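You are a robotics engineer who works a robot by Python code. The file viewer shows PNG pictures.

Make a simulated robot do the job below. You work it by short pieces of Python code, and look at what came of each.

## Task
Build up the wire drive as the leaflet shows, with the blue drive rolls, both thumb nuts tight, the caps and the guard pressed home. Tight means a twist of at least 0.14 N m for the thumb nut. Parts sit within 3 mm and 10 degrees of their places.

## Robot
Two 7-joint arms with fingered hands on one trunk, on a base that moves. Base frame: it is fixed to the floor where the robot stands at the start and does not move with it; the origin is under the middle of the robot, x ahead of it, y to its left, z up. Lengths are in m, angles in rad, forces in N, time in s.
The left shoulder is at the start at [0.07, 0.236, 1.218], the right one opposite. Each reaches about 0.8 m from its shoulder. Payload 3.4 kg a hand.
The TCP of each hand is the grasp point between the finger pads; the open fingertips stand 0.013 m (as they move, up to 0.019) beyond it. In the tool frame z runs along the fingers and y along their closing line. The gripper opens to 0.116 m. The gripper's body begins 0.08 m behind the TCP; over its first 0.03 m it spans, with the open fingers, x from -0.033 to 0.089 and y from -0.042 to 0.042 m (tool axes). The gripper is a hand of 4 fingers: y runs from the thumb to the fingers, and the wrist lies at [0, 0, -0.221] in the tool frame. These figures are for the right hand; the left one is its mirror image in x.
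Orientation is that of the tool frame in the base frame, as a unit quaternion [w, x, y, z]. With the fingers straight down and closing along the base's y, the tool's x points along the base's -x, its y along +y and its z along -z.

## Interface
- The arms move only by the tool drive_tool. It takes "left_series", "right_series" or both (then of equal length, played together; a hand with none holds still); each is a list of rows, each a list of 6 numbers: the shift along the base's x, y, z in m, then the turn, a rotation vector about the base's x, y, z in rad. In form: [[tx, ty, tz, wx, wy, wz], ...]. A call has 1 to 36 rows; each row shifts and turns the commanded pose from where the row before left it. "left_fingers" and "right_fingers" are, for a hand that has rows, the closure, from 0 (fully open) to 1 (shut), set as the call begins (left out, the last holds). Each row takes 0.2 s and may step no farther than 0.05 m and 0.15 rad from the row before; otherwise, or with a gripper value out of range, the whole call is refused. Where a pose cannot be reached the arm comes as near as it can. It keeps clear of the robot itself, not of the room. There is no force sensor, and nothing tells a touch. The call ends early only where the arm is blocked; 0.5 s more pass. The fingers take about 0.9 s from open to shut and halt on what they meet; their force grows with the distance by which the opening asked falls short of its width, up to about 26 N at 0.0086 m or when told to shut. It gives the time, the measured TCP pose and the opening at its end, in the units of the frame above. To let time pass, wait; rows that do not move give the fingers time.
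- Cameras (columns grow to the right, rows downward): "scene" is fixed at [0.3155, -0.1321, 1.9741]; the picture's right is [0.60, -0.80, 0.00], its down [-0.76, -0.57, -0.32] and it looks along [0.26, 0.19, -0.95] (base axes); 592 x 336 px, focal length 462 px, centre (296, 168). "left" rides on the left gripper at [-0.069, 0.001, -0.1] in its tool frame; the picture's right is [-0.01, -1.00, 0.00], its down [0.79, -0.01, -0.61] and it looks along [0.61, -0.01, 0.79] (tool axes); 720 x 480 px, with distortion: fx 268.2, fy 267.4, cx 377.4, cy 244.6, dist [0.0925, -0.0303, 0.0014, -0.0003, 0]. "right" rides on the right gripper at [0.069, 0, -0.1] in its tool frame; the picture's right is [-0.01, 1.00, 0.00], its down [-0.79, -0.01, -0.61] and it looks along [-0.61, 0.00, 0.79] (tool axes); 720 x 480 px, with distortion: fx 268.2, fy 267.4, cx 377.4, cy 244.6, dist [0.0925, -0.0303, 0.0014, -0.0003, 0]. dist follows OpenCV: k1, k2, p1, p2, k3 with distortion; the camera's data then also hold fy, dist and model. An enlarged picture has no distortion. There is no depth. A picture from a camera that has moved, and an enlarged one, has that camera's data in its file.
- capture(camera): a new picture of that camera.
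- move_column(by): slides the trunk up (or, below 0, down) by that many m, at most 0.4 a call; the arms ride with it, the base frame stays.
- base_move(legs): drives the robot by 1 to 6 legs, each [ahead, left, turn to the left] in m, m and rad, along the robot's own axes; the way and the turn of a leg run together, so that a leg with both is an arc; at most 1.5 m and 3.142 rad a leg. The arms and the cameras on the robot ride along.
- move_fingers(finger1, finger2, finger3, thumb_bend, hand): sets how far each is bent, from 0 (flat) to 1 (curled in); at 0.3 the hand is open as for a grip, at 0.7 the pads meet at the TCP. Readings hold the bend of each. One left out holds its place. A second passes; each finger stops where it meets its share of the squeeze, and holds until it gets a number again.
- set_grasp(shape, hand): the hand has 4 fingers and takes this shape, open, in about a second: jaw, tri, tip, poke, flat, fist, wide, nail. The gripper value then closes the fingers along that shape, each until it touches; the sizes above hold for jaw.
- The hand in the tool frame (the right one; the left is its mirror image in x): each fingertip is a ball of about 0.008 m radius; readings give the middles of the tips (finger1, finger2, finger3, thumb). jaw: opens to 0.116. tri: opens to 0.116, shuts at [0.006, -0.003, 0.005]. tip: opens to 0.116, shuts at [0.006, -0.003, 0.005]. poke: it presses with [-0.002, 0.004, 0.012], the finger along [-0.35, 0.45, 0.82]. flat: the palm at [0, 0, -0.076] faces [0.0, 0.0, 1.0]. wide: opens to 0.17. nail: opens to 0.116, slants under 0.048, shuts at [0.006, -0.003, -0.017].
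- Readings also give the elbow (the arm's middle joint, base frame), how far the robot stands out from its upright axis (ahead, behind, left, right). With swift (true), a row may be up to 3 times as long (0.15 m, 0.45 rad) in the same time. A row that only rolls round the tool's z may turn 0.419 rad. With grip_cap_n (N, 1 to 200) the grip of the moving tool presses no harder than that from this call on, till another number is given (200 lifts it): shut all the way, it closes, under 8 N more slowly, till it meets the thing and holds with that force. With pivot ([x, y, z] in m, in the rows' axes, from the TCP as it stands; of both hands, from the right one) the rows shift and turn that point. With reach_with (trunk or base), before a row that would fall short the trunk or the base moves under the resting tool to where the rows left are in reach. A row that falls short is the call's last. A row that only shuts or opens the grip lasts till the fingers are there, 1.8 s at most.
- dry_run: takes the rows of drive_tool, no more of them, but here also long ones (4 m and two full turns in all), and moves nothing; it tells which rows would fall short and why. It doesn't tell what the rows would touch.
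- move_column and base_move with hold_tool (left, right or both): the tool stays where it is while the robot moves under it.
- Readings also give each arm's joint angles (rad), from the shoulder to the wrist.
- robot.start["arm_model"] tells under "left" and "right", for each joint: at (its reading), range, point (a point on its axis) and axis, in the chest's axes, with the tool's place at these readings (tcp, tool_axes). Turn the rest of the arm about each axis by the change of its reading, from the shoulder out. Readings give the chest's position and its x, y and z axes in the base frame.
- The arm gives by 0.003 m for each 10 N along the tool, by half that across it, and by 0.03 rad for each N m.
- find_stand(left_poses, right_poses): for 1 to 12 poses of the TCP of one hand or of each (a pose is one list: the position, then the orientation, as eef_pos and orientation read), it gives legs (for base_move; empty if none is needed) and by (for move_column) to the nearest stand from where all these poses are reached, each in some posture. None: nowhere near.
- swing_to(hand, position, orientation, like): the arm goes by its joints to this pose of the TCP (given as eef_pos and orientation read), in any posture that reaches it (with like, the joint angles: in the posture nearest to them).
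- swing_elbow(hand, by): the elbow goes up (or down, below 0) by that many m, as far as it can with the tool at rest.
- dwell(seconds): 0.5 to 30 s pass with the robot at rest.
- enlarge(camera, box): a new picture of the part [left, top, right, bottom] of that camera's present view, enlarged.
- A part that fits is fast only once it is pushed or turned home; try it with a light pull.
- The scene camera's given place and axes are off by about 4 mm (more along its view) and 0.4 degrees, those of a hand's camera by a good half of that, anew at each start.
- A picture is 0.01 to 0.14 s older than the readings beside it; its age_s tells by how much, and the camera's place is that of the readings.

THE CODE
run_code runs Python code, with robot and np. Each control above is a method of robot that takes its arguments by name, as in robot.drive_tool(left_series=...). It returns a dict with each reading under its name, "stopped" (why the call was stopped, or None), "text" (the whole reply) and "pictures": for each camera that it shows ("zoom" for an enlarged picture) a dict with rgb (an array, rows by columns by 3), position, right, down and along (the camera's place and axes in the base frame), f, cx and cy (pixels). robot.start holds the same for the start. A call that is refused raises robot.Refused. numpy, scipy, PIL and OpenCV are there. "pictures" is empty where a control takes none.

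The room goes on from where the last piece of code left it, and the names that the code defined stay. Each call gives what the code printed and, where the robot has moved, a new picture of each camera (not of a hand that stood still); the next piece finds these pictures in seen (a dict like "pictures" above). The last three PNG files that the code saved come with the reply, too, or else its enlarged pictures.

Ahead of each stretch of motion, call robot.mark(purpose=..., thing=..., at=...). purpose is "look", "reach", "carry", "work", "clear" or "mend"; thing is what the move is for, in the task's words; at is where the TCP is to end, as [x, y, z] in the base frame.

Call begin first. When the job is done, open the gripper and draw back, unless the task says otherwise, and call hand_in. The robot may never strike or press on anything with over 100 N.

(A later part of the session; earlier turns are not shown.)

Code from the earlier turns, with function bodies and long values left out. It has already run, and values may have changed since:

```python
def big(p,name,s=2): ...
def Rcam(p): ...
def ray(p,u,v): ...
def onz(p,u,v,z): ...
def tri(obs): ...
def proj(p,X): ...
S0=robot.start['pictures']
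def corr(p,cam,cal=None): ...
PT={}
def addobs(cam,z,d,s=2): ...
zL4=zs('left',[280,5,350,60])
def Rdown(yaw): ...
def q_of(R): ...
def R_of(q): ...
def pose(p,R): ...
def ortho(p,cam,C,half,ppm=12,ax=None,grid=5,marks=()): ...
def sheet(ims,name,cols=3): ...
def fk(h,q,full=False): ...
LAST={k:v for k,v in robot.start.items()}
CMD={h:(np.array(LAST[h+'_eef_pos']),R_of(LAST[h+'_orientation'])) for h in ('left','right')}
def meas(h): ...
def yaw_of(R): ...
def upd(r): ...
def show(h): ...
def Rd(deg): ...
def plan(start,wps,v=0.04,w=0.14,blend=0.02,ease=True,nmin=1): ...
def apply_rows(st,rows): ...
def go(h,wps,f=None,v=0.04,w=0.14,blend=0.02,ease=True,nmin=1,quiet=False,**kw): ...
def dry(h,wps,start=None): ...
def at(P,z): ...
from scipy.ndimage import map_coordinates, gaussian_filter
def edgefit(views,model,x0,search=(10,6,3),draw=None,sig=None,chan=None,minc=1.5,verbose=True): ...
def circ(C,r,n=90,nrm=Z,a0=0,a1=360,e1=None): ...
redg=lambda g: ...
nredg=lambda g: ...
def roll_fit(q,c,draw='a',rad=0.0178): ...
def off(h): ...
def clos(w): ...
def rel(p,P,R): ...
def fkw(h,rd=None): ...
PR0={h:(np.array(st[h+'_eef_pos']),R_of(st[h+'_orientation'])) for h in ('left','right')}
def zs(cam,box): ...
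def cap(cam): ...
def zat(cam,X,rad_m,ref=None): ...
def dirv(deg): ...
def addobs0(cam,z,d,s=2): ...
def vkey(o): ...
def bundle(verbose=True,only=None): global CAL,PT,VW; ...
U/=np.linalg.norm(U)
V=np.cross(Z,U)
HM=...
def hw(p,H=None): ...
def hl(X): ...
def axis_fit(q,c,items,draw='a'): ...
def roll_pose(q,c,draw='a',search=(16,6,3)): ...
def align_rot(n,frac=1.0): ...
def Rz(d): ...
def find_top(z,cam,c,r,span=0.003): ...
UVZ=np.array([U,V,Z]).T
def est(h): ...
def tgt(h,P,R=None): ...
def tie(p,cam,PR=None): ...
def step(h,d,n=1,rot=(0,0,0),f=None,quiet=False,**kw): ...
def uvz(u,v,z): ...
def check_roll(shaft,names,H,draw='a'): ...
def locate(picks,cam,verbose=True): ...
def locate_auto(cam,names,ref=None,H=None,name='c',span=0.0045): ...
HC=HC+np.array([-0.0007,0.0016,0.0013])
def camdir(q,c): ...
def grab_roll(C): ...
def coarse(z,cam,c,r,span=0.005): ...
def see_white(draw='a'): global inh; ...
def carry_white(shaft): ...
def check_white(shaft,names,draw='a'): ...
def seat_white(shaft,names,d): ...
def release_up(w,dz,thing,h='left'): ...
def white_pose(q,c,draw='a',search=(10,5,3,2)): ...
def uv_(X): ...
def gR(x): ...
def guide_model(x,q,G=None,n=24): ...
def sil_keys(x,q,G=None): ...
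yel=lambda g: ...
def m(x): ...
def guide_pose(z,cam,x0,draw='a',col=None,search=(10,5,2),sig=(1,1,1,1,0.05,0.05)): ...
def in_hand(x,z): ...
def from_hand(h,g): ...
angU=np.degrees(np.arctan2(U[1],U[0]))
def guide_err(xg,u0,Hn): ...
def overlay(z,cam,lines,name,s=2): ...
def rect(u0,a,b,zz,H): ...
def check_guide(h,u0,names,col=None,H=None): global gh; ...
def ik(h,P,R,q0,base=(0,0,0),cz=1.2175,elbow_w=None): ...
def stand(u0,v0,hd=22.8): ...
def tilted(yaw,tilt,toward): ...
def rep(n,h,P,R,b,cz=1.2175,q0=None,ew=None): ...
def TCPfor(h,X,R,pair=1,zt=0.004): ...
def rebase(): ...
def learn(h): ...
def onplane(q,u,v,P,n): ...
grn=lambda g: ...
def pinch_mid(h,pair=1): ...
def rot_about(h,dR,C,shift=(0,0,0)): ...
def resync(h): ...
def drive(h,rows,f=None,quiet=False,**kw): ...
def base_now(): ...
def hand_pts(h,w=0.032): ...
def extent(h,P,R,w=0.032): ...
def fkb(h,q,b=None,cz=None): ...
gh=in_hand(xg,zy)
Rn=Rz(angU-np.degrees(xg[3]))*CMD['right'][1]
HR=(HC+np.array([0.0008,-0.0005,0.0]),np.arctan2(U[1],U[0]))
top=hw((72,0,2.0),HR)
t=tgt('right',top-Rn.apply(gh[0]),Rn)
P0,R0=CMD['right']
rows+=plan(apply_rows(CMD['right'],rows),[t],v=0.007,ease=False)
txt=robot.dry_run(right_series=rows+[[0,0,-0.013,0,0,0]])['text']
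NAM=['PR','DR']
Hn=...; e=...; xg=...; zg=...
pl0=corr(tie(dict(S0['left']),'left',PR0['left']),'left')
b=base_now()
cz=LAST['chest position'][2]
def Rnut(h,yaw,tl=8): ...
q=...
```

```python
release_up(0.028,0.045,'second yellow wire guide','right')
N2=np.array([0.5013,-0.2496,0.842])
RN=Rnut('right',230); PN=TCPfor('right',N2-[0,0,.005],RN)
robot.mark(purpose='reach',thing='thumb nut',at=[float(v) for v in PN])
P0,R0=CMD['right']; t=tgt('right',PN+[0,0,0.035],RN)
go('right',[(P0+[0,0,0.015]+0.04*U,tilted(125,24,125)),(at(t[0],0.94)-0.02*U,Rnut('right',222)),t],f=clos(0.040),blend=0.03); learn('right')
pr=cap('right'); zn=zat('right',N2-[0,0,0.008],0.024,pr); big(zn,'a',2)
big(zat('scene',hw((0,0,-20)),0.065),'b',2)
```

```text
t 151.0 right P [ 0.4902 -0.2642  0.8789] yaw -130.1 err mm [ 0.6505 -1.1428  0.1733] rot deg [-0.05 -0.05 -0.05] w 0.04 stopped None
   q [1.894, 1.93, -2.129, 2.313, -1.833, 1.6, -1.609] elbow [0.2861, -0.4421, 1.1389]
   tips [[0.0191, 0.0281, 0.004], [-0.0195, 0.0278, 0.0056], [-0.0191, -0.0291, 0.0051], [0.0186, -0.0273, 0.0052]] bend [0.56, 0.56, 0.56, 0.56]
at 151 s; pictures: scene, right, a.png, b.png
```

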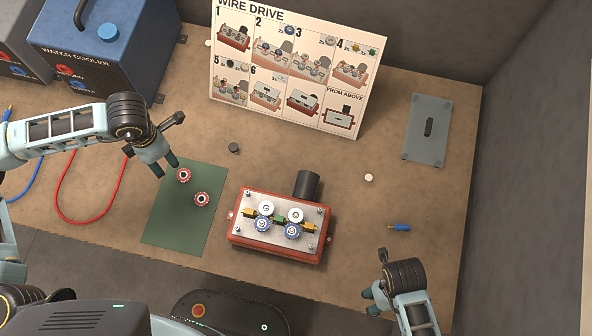

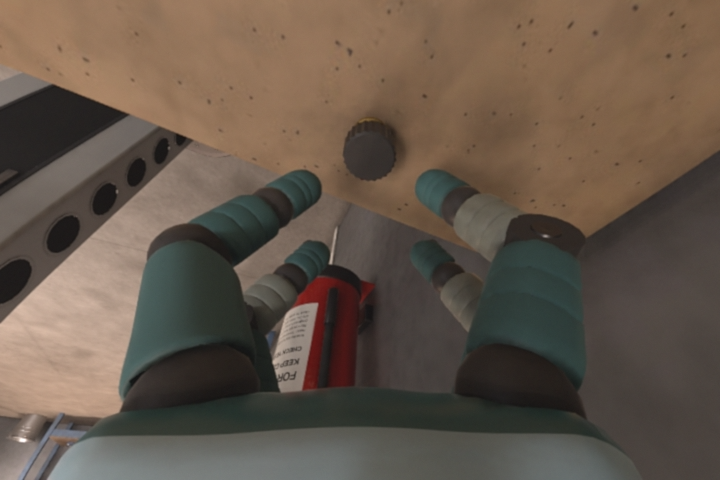

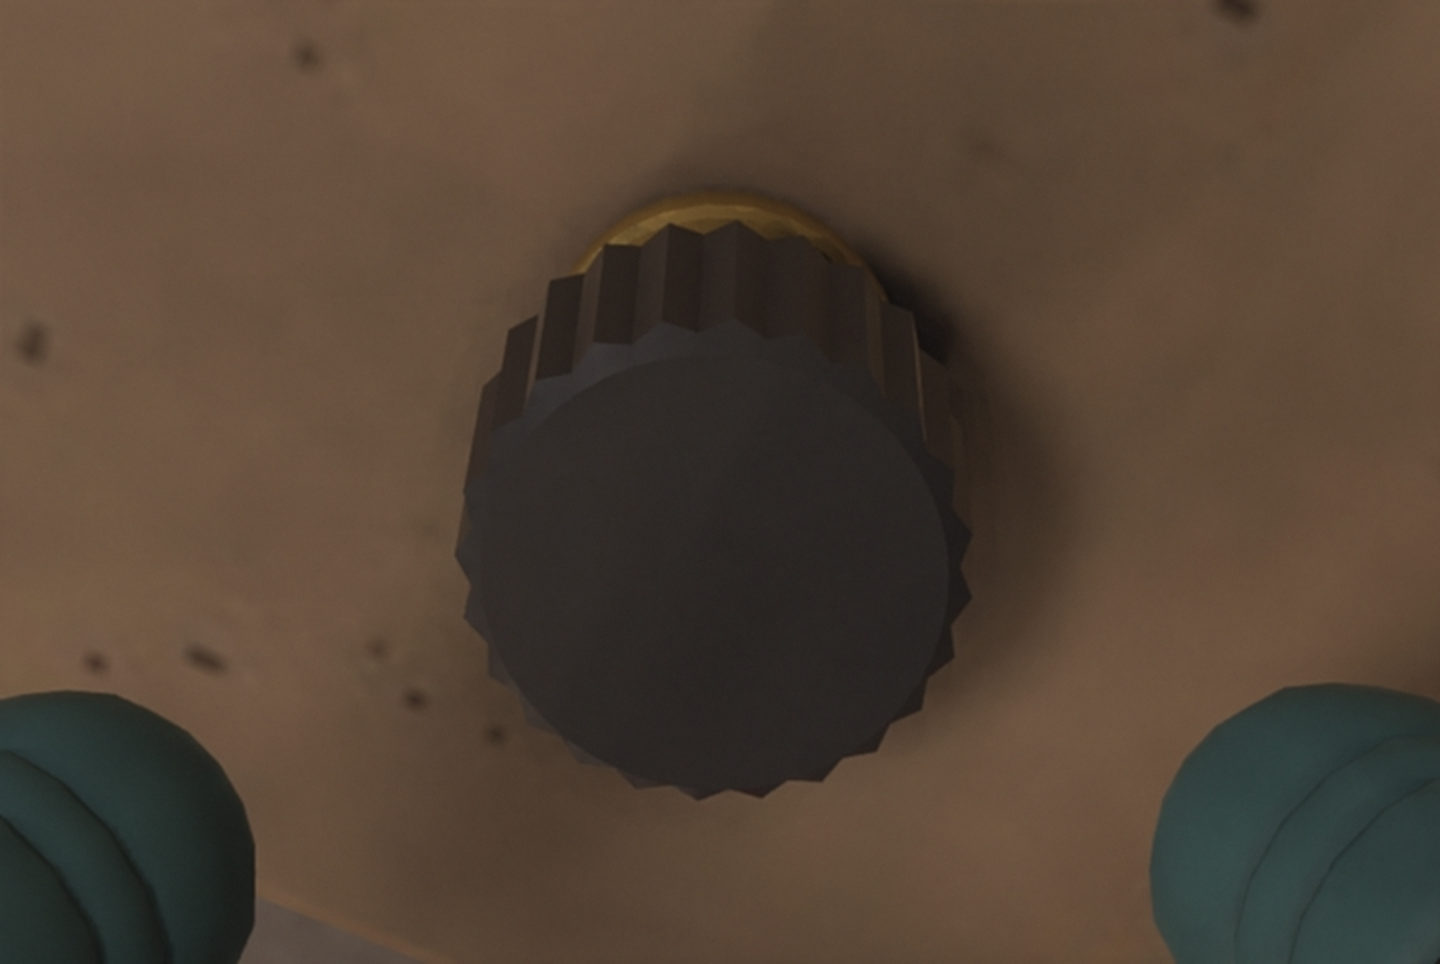

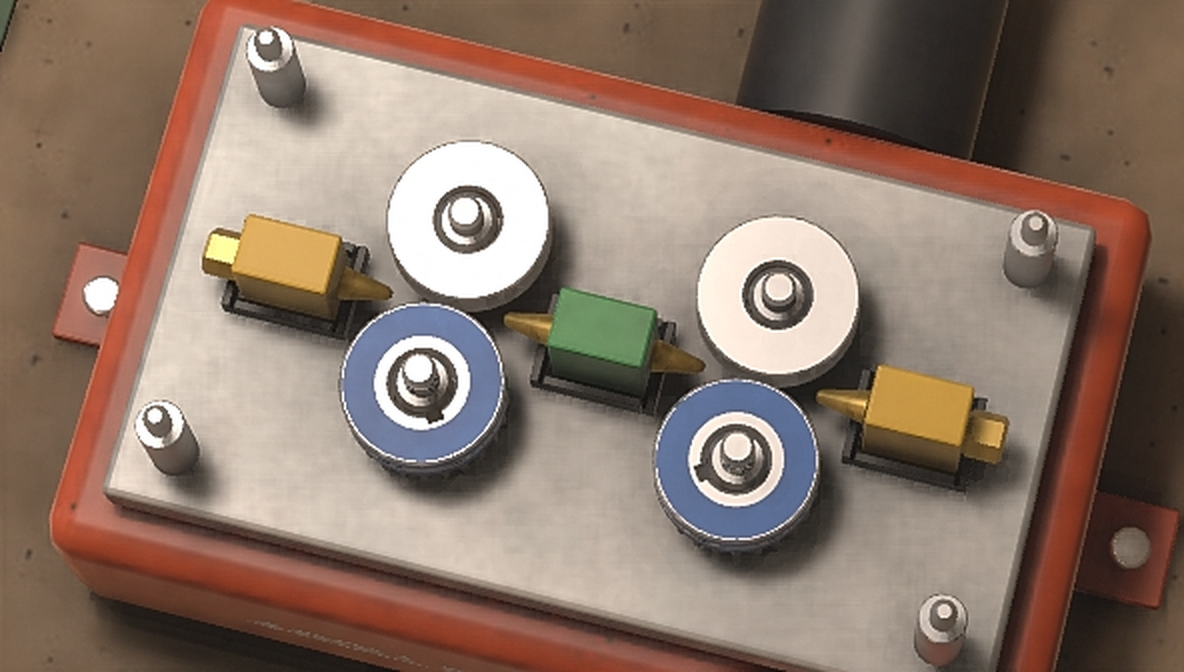

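```python
ND=dict(Rt=0.013,Rr=0.0121,Rd=0.0118,z1=-0.001,z2=-0.014,Rf=0.011,zf=-0.023)
def teeth(C,n,e,ph,z,a0,a1,D,k=4):
    """flank segments of the 24-tooth outline between angles a0..a1 (deg, from e); ph in rad about n, from U"""
    n=n/np.linalg.norm(n); e1=U-n*(U@n); e1/=np.linalg.norm(e1); e2=np.cross(n,e1); out=[]
    for j in a0:
        aa=ph+j*np.pi/24; ab=ph+(j+1)*np.pi/24; ra,rb=(D['Rt'],D['Rr']) if j%2==0 else (D['Rr'],D['Rt'])
        A=C+z*n+ra*(np.cos(aa)*e1+np.sin(aa)*e2); B=C+z*n+rb*(np.cos(ab)*e1+np.sin(ab)*e2)
        out.append((A+(B-A)*np.linspace(0.25,0.75,k)[:,None],0))
    return out
def nut_pose(z,cam,c,free=(),draw='a',ph=None,tilt_sig=0.02,search=(6,3,2),disc=True):
    q=corr(z,cam); e=camdir(q,c); ae=np.arctan2(e@V,e@U)
    def sel(ph,lo,hi): return [j for j in range(48) if lo<=np.degrees(ph+(j+.5)*np.pi/24-ae)%360<=hi or lo<=np.degrees(ph+(j+.5)*np.pi/24-ae)%360-360<=hi]
    def mk(ph0):
        far,near=sel(ph0,115,245),sel(ph0,-62,62)
        def model(x):
            D=dict(ND); D.update(dict(zip(free,x[6:]))); n=np.array([x[3],x[4],1.]); n/=np.linalg.norm(n); C=x[:3]
            M=teeth(C,n,e,x[5],D['z1'],far,None,D)+teeth(C,n,e,x[5],D['z2'],near,None,D)+[(circ(C+D['zf']*n,D['Rf'],30,n,-40,40,e),0)]
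            if disc: M.append((circ(C,D['Rd'],60,n,-110,110,e),0))
            return M
        return model
    im=gaussian_filter(z['rgb'].astype(float),(1,1,0)); G=np.sqrt((np.gradient(im,axis=0)**2+np.gradient(im,axis=1)**2).sum(2)); G=gaussian_filter(np.minimum(G,4),1.0)
    best=None; m=int(0.003/np.linalg.norm(c-q['position'])*q['f']); g=np.arange(-m,m+1,2); dx,dy=np.meshgrid(g,g); dd=np.stack([dx.ravel(),dy.ravel()],1)
    for p_ in np.radians(np.arange(0,15,1.5)):
        uv=proj(q,np.vstack([a for a,_ in mk(p_)(np.r_[c,0,0,p_,[ND[k] for k in free]])])); pts=uv[None]+dd[:,None]-.5
        sc=map_coordinates(G,[pts[...,1],pts[...,0]],order=1).mean(1); i=np.argmax(sc)
        if best is None or sc[i]>best[0]: best=(sc[i],p_,dd[i])
    c1=onz(q,*(proj(q,c)[0]+best[2]),c[2])
    x=edgefit([q],mk(best[1]),np.r_[c1,0,0,best[1],[ND[k] for k in free]],search=search,draw=draw,sig=[1,1,1,tilt_sig,tilt_sig,1]+[1]*len(free),minc=0.4)
    print('nut top',x[:3],'tilt deg',np.degrees(x[3:5]).round(2),'phase',np.degrees(x[5]).round(1)%15,dict(zip(free,(x[6:]*1000).round(2)))); return x
qq=corr(zn,'right'); c=onz(qq,715/2,572/2,0.8425)
fr=('Rr','Rd','z1','z2','zf')
xn=nut_pose(zn,'right',c,free=fr,tilt_sig=1e-5,search=(10,6,3,2))
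```

```text
edgefit n 218 inl 207 med 0.13
nut top [ 0.5018 -0.2491  0.8475] tilt deg [-0.  0.] phase 6.7 {'Rr': np.float64(12.23), 'Rd': np.float64(11.66), 'z1': np.float64(-1.15), 'z2': np.float64(-12.83), 'zf': np.float64(-19.77)}
at 151 s; pictures: a.png
```

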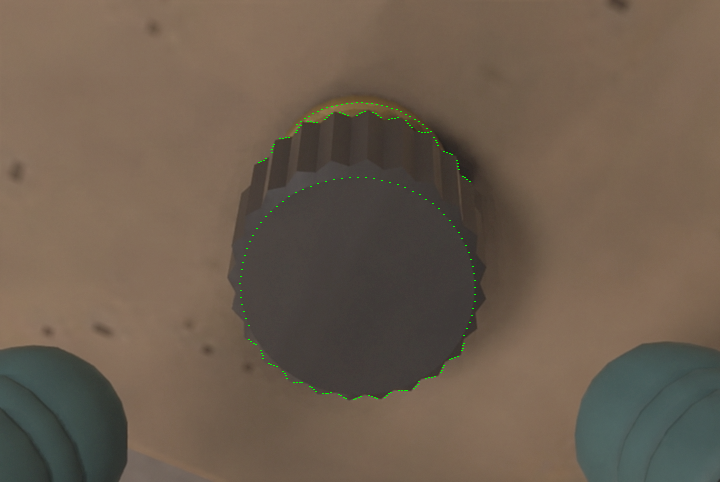

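```python
z4=tie(dict(zL4),'left',PR0['left']); q4=corr(z4,'left'); c4=onz(q4,337,236,0.8425)
print(edgefit([q4],lambda x:[(circ([x[0],x[1],0.8425],x[2]),-1)],[c4[0],c4[1],0.012],search=(6,3,2))*1000)
x4=edgefit([q4],lambda x:[(circ([x[0],x[1],0.8425],x[2]),-1)],[c4[0],c4[1],0.012],search=(6,3,2),verbose=False)
k=x4[2]/xn[7]; print('scale',k)
ND.update(Rt=0.013*k,Rr=xn[6]*k,Rd=xn[7]*k,z1=xn[8]*k,z2=xn[9]*k,Rf=0.0115,zf=-0.0225)
xn=nut_pose(zn,'right',onz(qq,715/2,572/2,0.8425),free=('zf','Rf'),tilt_sig=1e-5); print(ND)
```

```text
edgefit n 90 inl 90 med 0.08
[580.8839 266.6102  11.9941]
scale 1.0285953019600933
edgefit n 222 inl 211 med 0.16
nut top [ 0.5005 -0.2504  0.8441] tilt deg [-0.  0.] phase 6.7 {'zf': np.float64(-24.37), 'Rf': np.float64(10.55)}
{'Rt': np.float64(0.013371738925481212), 'Rr': np.float64(0.012575356565841442), 'Rd': np.float64(0.011994137606687928), 'z1': np.float64(-0.0011782241990858733), 'z2': np.float64(-0.013194007397904646), 'Rf': 0.0115, 'zf': -0.0225}
at 151 s; pictures: a.png
```

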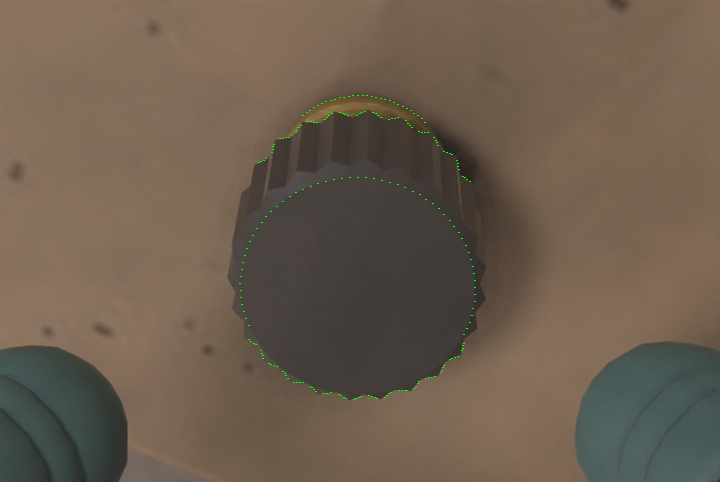

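```python
ND.update(zf=-0.0243,Rf=0.0106)
N2=xn[:3].copy(); PN=TCPfor('right',N2-[0,0,.0062],RN)
go('right',[tgt('right',PN,RN)],v=0.01,quiet=True)
drive('right',[[0]*6],f=clos(0.010),grip_cap_n=200)
def see_nut(h,c=None,draw='a',**kw):
    global nh
    P,R=est(h); c=P+R.apply(nh[0]) if c is None else c
    z=zat(h,c-[0,0,0.006],0.025); x=nut_pose(z,h,c,draw=draw,**kw); P,R=z['tcp']
    n=np.array([x[3],x[4],1.]); n/=np.linalg.norm(n); nh=(R.inv().apply(x[:3]-P),R.inv().apply(n))
    print('in hand',nh[0]*1000,'phase minus hand yaw',round((np.degrees(x[5])-yaw_of(R))%15,1)); return x,z
xn,zn=see_nut('right',N2); big(zn,'b',1.5)
```

```text
t 154.4 right P [ 0.4887 -0.2646  0.8449] yaw -130.1 err mm [ 0.074  -0.8479  0.3643] rot deg [ 0.06 -0.01 -0.11] w 0.0205 stopped None
   q [1.742, 1.871, -2.126, 2.269, -1.873, 1.445, -1.583] elbow [0.2932, -0.442, 1.1534]
   tips [[0.0191, 0.018, 0.005], [-0.0188, 0.0048, -0.0019], [-0.0186, -0.0048, -0.0012], [0.0194, -0.016, 0.0037]] bend [0.63, 0.73, 0.73, 0.63]
edgefit n 221 inl 209 med 0.15
nut top [ 0.5008 -0.2515  0.844 ] tilt deg [ 1.6  -1.42] phase 4.1 {}
in hand [17.5426  0.8819 -1.9892] phase minus hand yaw 14.2
at 154 s; pictures: scene, right, a.png, b.png
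```

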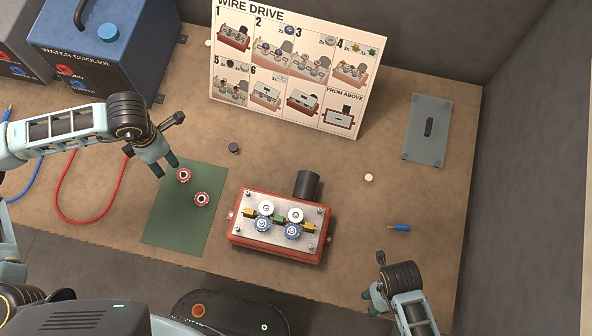

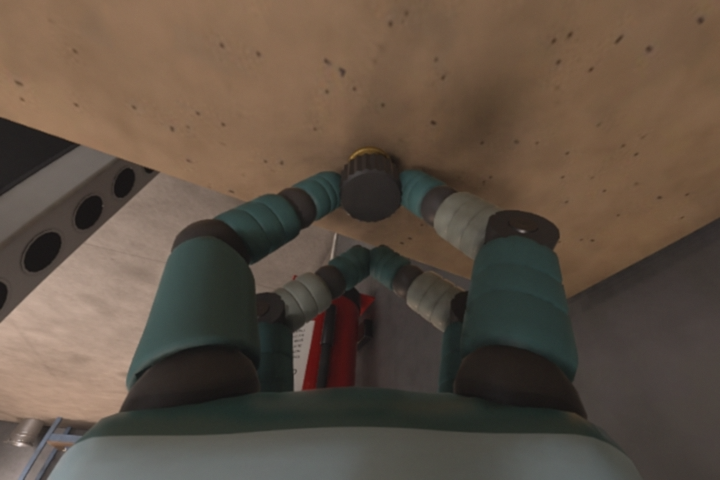

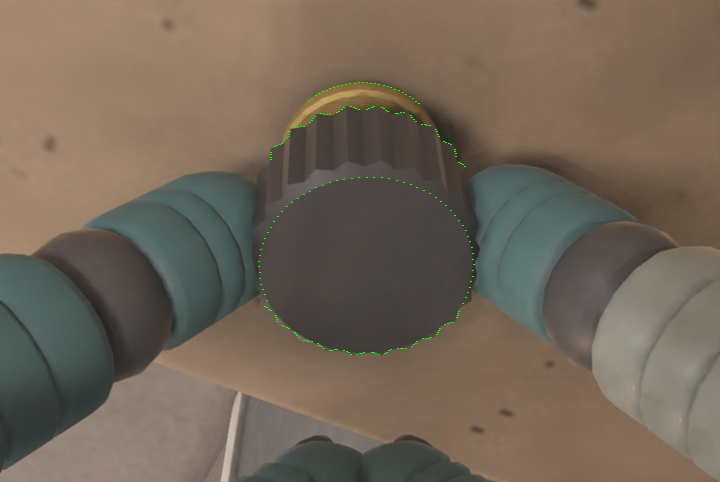

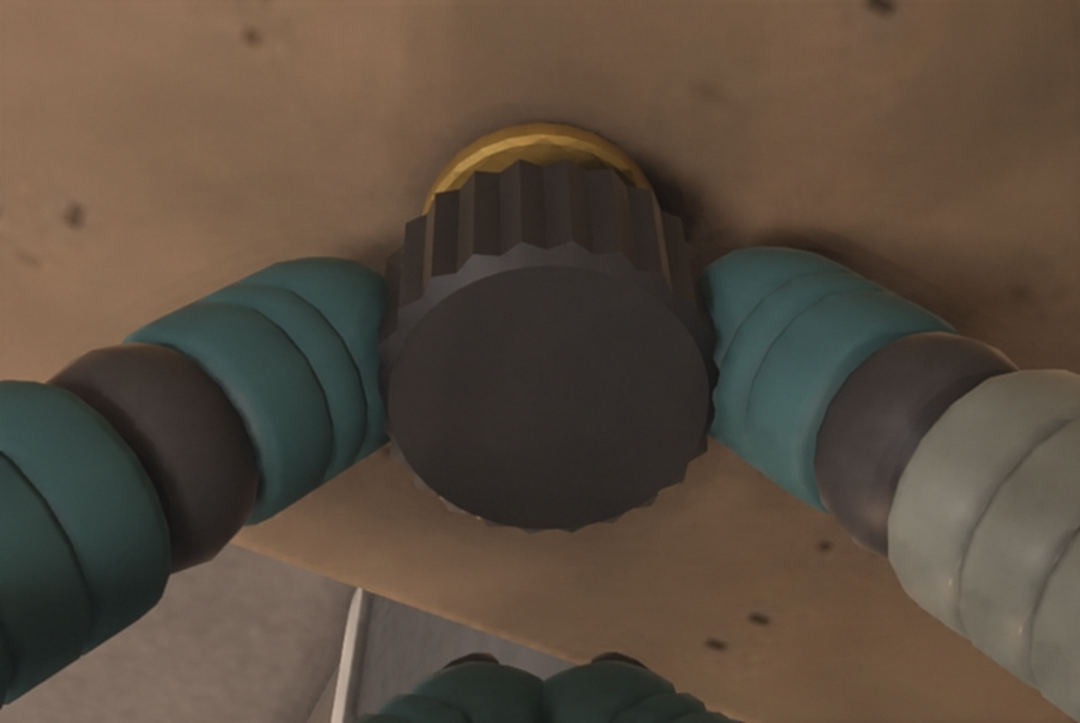

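```python
P0,R0=CMD['right']
Rn=Rz(345-230)*align_rot([xn[3],xn[4],1],1.0)*R0
top=hw((36,-19,23),HR)
robot.mark(purpose='carry',thing='thumb nut',at=[float(v) for v in top-[0,0,0.015]])
t=tgt('right',top-Rn.apply(nh[0]),Rn)
rows=plan(CMD['right'],[(P0+[0,0,0.012],R0)],v=0.012,ease=False)
rows+=plan(apply_rows(CMD['right'],rows),[(at(P0,0.975),Rz(35)*R0),(at(t[0],0.985),Rn),(t[0]+[0,0,0.012],Rn)],blend=0.025)
rows+=plan(apply_rows(CMD['right'],rows),[t],v=0.006,ease=False)
txt=robot.dry_run(right_series=rows)['text']; print(len(rows),txt)
assert txt.startswith('every row')
drive('right',rows); learn('right')
xn,zn=see_nut('right'); big(zn,'b',1.5)
```

```text
20 every row is in reach
right fingertips at the last pose, as now bent (base frame): [[0.488, 0.02, 0.95], [0.52, -0.003, 0.961], [0.518, -0.012, 0.96], [0.479, -0.013, 0.951]]
t 158.9 right P [ 0.5007 -0.0016  0.9566] yaw -15.1 err mm [-0.5562  0.6008  0.2364] rot deg [-0.04 -0.09 -0.06] w 0.0188 stopped None
   q [1.813, 0.99, -1.81, 2.316, -1.644, 1.478, -2.719] elbow [0.4781, -0.306, 1.209]
   tips [[0.0188, 0.0181, 0.0032], [-0.0188, 0.0048, -0.0019], [-0.0186, -0.0048, -0.0012], [0.0192, -0.016, 0.0042]] bend [0.63, 0.73, 0.73, 0.63]
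edgefit n 224 inl 220 med 0.16
nut top [0.4844 0.0027 0.9554] tilt deg [-0.59 -1.01] phase 13.6 {}
in hand [17.6832  0.711  -1.5326] phase minus hand yaw 13.6
at 159 s; pictures: scene, right, a.png, b.png
```

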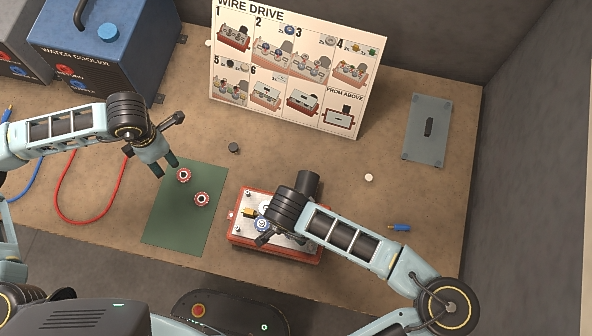

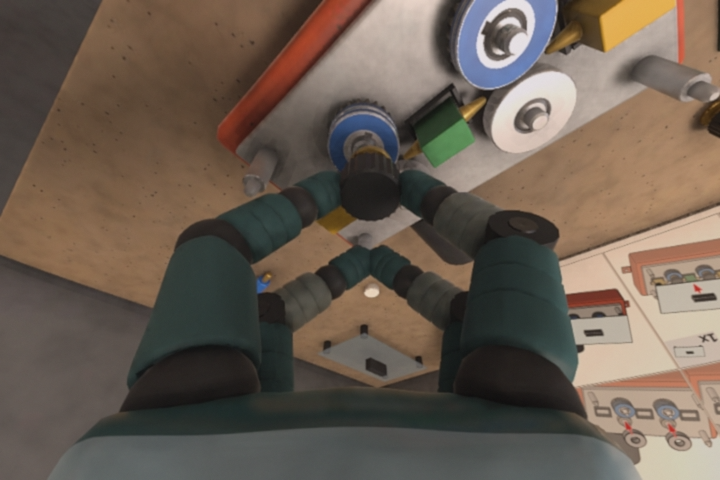

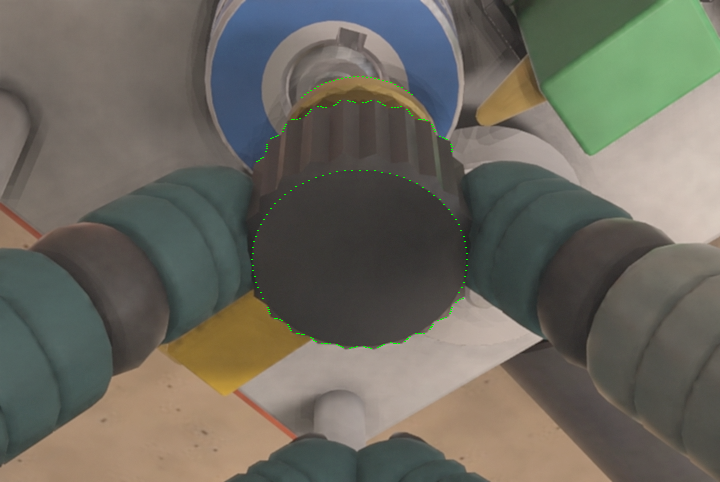

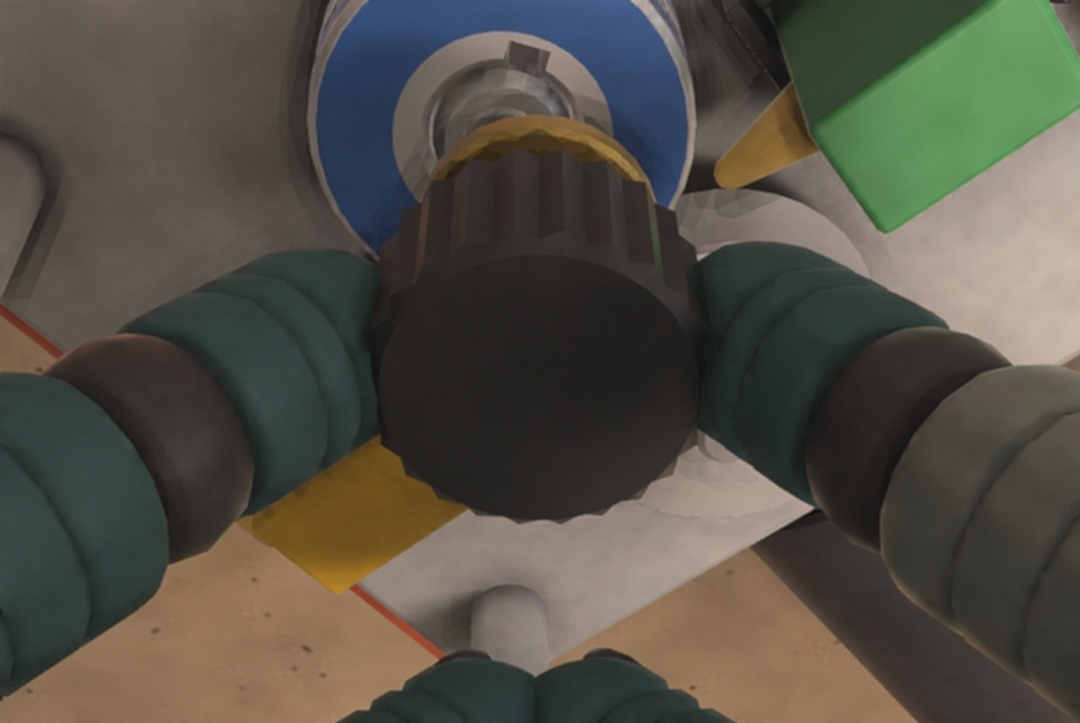

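```python
def nut_err(h,xn,shaft,names,H):
    Hn,pk=locate_auto(h,names,None,H)
    n=np.array([xn[3],xn[4],1.]); bt=xn[:3]+ND['zf']*n; e=(bt-hw(HM[shaft],Hn))@UVZ*1000
    print('nut bottom minus stud top (u,v,z)',e,' top',(xn[:3]-hw(HM[shaft],Hn))@UVZ*1000); return e,Hn
e,Hn=nut_err('right',xn,'DR',['DL','PL','FR','BL'],HR)
overlay(zn,'right',[circ(hw((36,-19,-18.8),Hn),0.0176),circ(hw((36,-19,-18.8),Hn),0.0105),circ(hw((36,-19,-6.3),Hn),0.004)],'b')
```

```text
dropped BL
locate: dC [ 1.7  -2.02 -3.12] dang -0.02 tilt [ 0.0038 -0.0031] res [0.3  0.32 0.1 ]
nut bottom minus stud top (u,v,z) [-2.2687 -0.0113  7.6851]  top [-1.971  -0.4065 31.9851]
at 159 s; pictures: c.png, b.png
```

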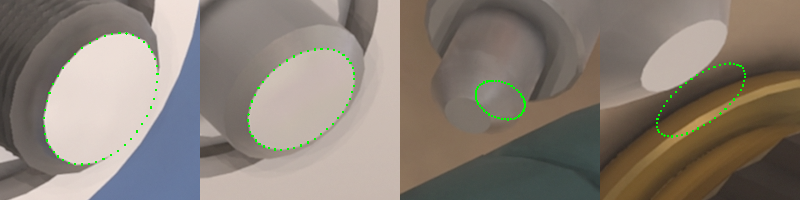

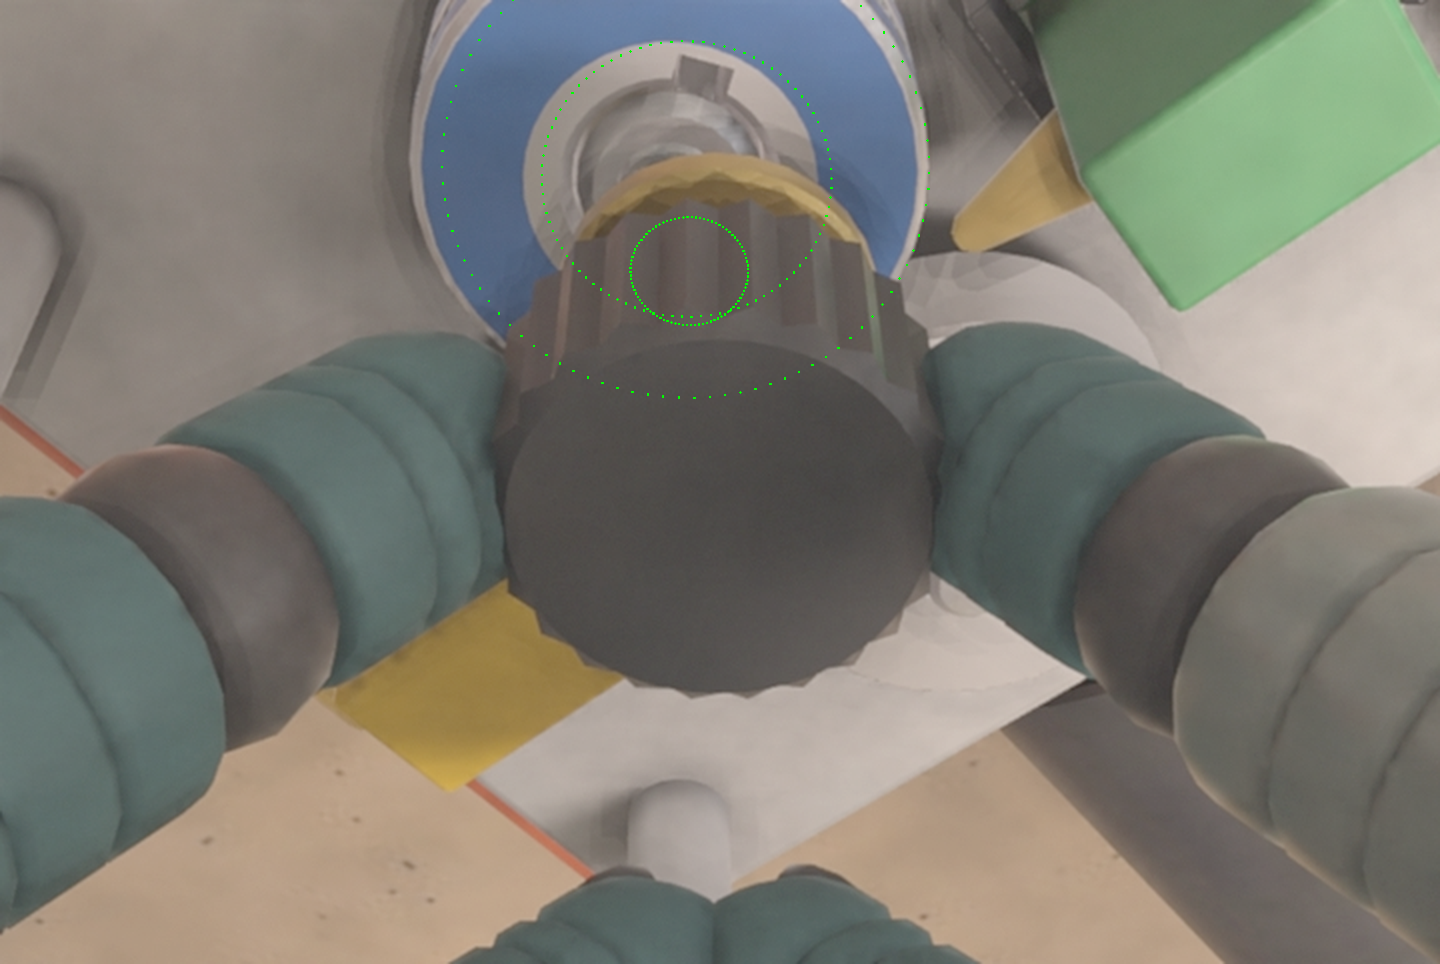

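```python
def locate2(h,sure,extra,H):
    Hn,pk=locate_auto(h,sure,None,H,name=None)
    if extra: Hn,pk=locate_auto(h,sure+extra,None,Hn,span=0.0018)
    return Hn
def nut_err(h,xn,shaft,sure,extra,H):
    Hn=locate2(h,sure,extra,H)
    n=np.array([xn[3],xn[4],1.]); bt=xn[:3]+ND['zf']*n; e=(bt-hw(HM[shaft],Hn))@UVZ*1000
    print('nut bottom minus stud top (u,v,z)',e,' top',(xn[:3]-hw(HM[shaft],Hn))@UVZ*1000); return e,Hn
e,Hn=nut_err('right',xn,'DR',['DL','PL'],['FR','BL'],HR)
overlay(zn,'right',[circ(hw((36,-19,-18.8),Hn),0.0176),circ(hw((36,-19,-18.8),Hn),0.0105),circ(hw((36,-19,-6.3),Hn),0.004)],'b')
```

```text
locate: dC [ 0.88 -2.99 -0.76] dang 0.12 tilt [ 0.0001 -0.0001] res [0.02 0.02]
locate: dC [ 0.78 -3.04 -0.78] dang 0.04 tilt [ 0.0015 -0.0005] res [0.16 0.08 0.11 0.09]
nut bottom minus stud top (u,v,z) [-2.8667  1.1941  5.3479]  top [-2.569   0.7989 29.6479]
at 159 s; pictures: c.png, b.png
```

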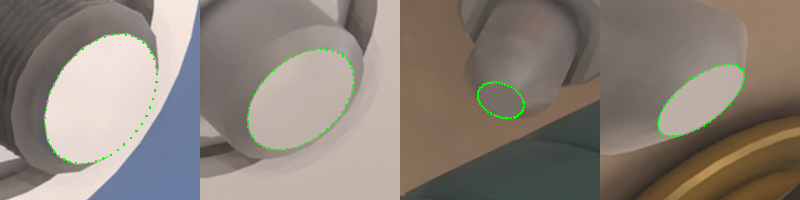

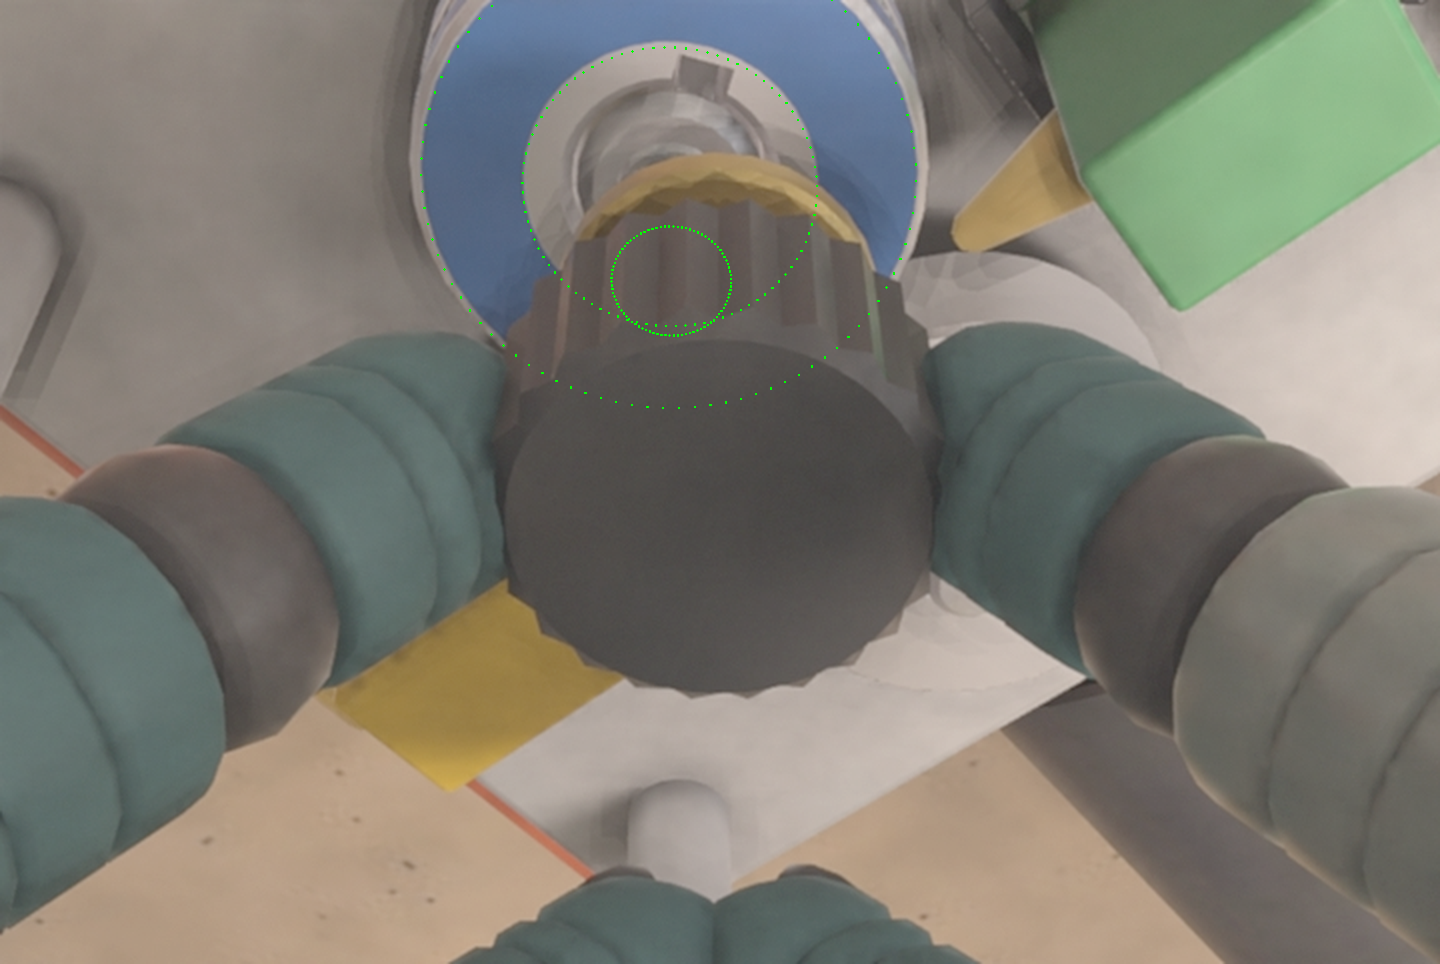

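```python
n=np.array([xn[3],xn[4],1.]); bt=xn[:3]+ND['zf']*n
t=rot_about('right',align_rot(n,0.7),bt,uvz(-e[0],-e[1],-3.0))
drive('right',plan(CMD['right'],[t],v=0.003,ease=False,nmin=2),quiet=True)
xn,zn=see_nut('right'); e,Hn=nut_err('right',xn,'DR',['DL','PL'],['FR'],Hn)
if np.hypot(e[0],e[1])<1.5:
    drive('right',[[*uvz(-e[0]*0.8,-e[1]*0.8,-1.5),0,0,0],[0,0,-0.002,0,0,0],[0,0,(-3.5-e[2]+3.5)/1000,0,0,0]])
    xn,zn=see_nut('right'); e,Hn=nut_err('right',xn,'DR',['DL','PL'],['FR'],Hn)
big(zn,'b',1.5)
```

```text
edgefit n 224 inl 219 med 0.14
nut top [ 0.4846 -0.0001  0.9524] tilt deg [-0.17 -0.53] phase 13.4 {}
in hand [17.6751  0.7054 -1.4961] phase minus hand yaw 13.5
locate: dC [ 1.71 -2.76 -0.87] dang 0.06 tilt [ 0.     -0.0001] res [0.01 0.01]
locate: dC [ 1.53 -2.95 -0.55] dang 0.01 tilt [0.0004 0.0001] res [0.07 0.07 0.03]
nut bottom minus stud top (u,v,z) [-0.3073 -0.6515  2.1162]  top [-0.1287 -0.806  26.4162]
t 160.7 right P [ 0.5021 -0.0047  0.9488] yaw -15.1 err mm [0.0764 0.32   1.1039] rot deg [ 0.37 -0.12 -0.08] w 0.0188 stopped None
   q [1.796, 0.997, -1.822, 2.313, -1.663, 1.47, -2.726] elbow [0.4805, -0.3053, 1.2053]
   tips [[0.0188, 0.0181, 0.0032], [-0.0188, 0.0048, -0.0019], [-0.0186, -0.0048, -0.0012], [0.0192, -0.016, 0.0042]] bend [0.63, 0.73, 0.73, 0.63]
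edgefit n 224 inl 215 med 0.15
nut top [ 0.4851 -0.0001  0.9468] tilt deg [-0.19 -0.46] phase 13.4 {}
in hand [17.6821  0.6954 -1.5093] phase minus hand yaw 13.5
locate: dC [ 1.14 -3.09 -1.35] dang 0.07 tilt [ 0.0001 -0.0001] res [0.01 0.01]
locate: dC [ 0.52 -3.56 -1.09] dang -0.64 tilt [ 0.0046 -0.0002] res [0.42 0.42 0.21]
nut bottom minus stud top (u,v,z) [ 0.0309  1.4267 -2.9644]  top [ 0.1814  1.2762 21.3356]
at 161 s; pictures: scene, right, a.png, c.png, b.png
```

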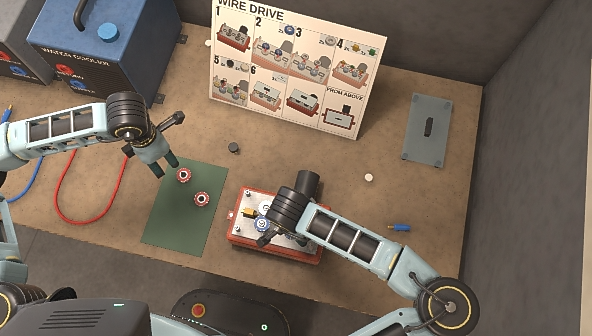

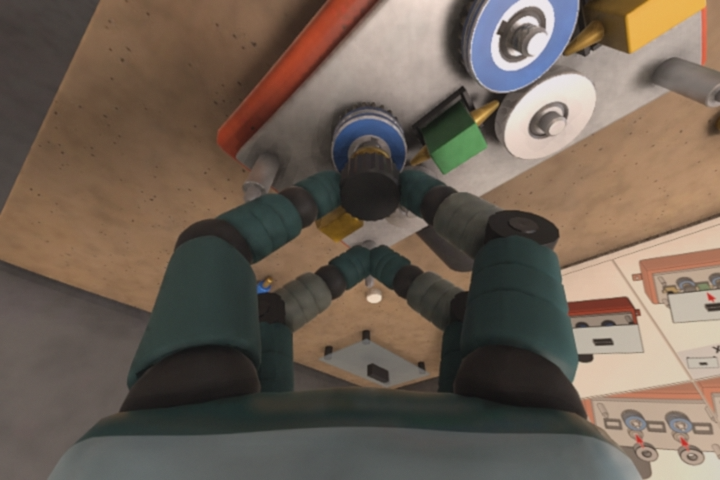

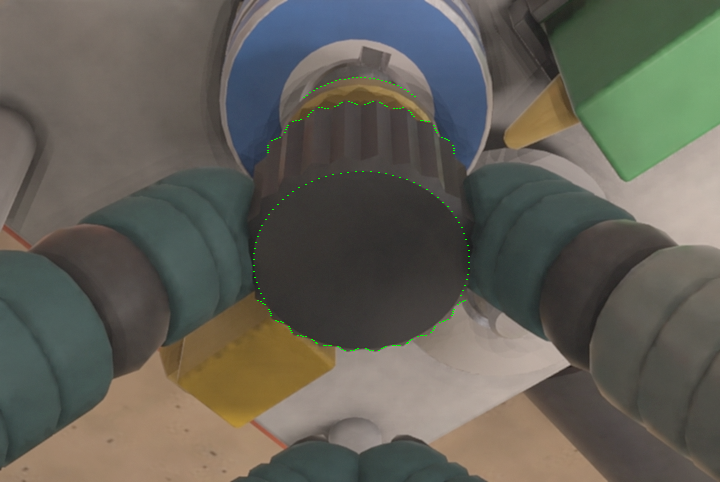

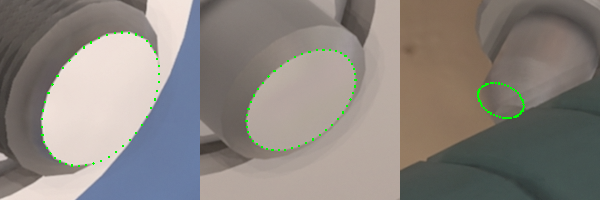

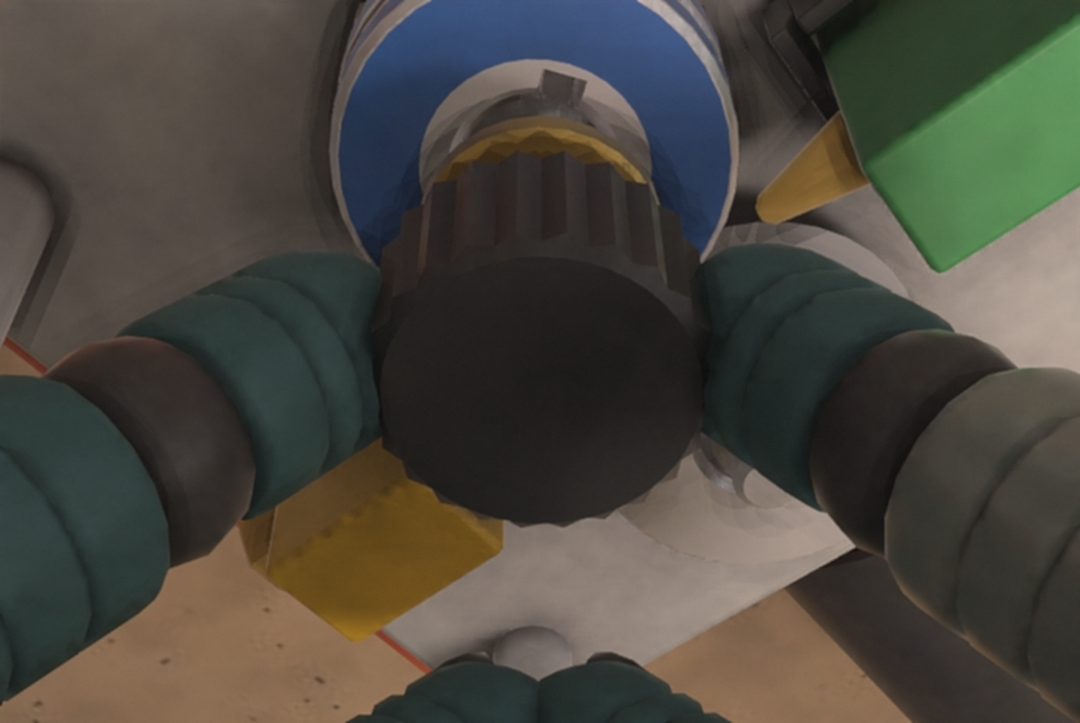

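```python
e,Hn=nut_err('right',xn,'DR',['DL','PL'],[],Hn)
for i in range(4):
    z0=e[2]; step('right',[0,0,-0.003],quiet=True)
    xn,zn=see_nut('right'); e,Hn=nut_err('right',xn,'DR',['DL','PL'],[],Hn)
    print('--- moved',round(e[2]-z0,2))
    if e[2]-z0>-1.8 or e[2]<-11.5: break
show('right'); big(zn,'b',1.5)
```

```text
locate: dC [ 1.17 -3.05 -1.44] dang 0.06 tilt [ 0.     -0.0001] res [0.01 0.01]
nut bottom minus stud top (u,v,z) [ 0.0117  0.1914 -2.6202]  top [ 0.1621  0.041  21.6798]
edgefit n 222 inl 208 med 0.18
nut top [ 0.4851 -0.0001  0.9436] tilt deg [-0.06 -0.06] phase 13.5 {}
in hand [17.7262  0.6898 -1.356 ] phase minus hand yaw 13.6
locate: dC [ 1.5  -2.97 -0.81] dang 0.06 tilt [ 0.0001 -0.0001] res [0.01 0.01]
nut bottom minus stud top (u,v,z) [ 0.0733 -0.272  -6.4087]  top [ 0.0875 -0.3058 17.8913]
--- moved -3.79
edgefit n 226 inl 215 med 0.14
nut top [ 0.4852 -0.0001  0.9412] tilt deg [-0.    0.02] phase 13.4 {}
in hand [17.5648  0.7531 -1.8646] phase minus hand yaw 13.6
locate: dC [ 1.58 -2.95 -3.25] dang 0.07 tilt [ 0. -0.] res [0.01 0.01]
nut bottom minus stud top (u,v,z) [ 0.0809 -0.2837 -6.421 ]  top [ 0.071 -0.281 17.879]
--- moved -0.01
t 162.6 right P [ 0.5015 -0.0047  0.9445] yaw -15.3 err mm [-0.5236  0.32    2.8039] rot deg [ 0.4  -0.   -0.31] w 0.0188 stopped None
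   q [1.787, 1.0, -1.829, 2.314, -1.676, 1.463, -2.724] elbow [0.4799, -0.3078, 1.2034]
   tips [[0.0188, 0.0181, 0.0032], [-0.0188, 0.0048, -0.0019], [-0.0186, -0.0048, -0.0012], [0.0192, -0.016, 0.0042]] bend [0.63, 0.73, 0.73, 0.63]
at 163 s; pictures: scene, right, a.png, b.png
```

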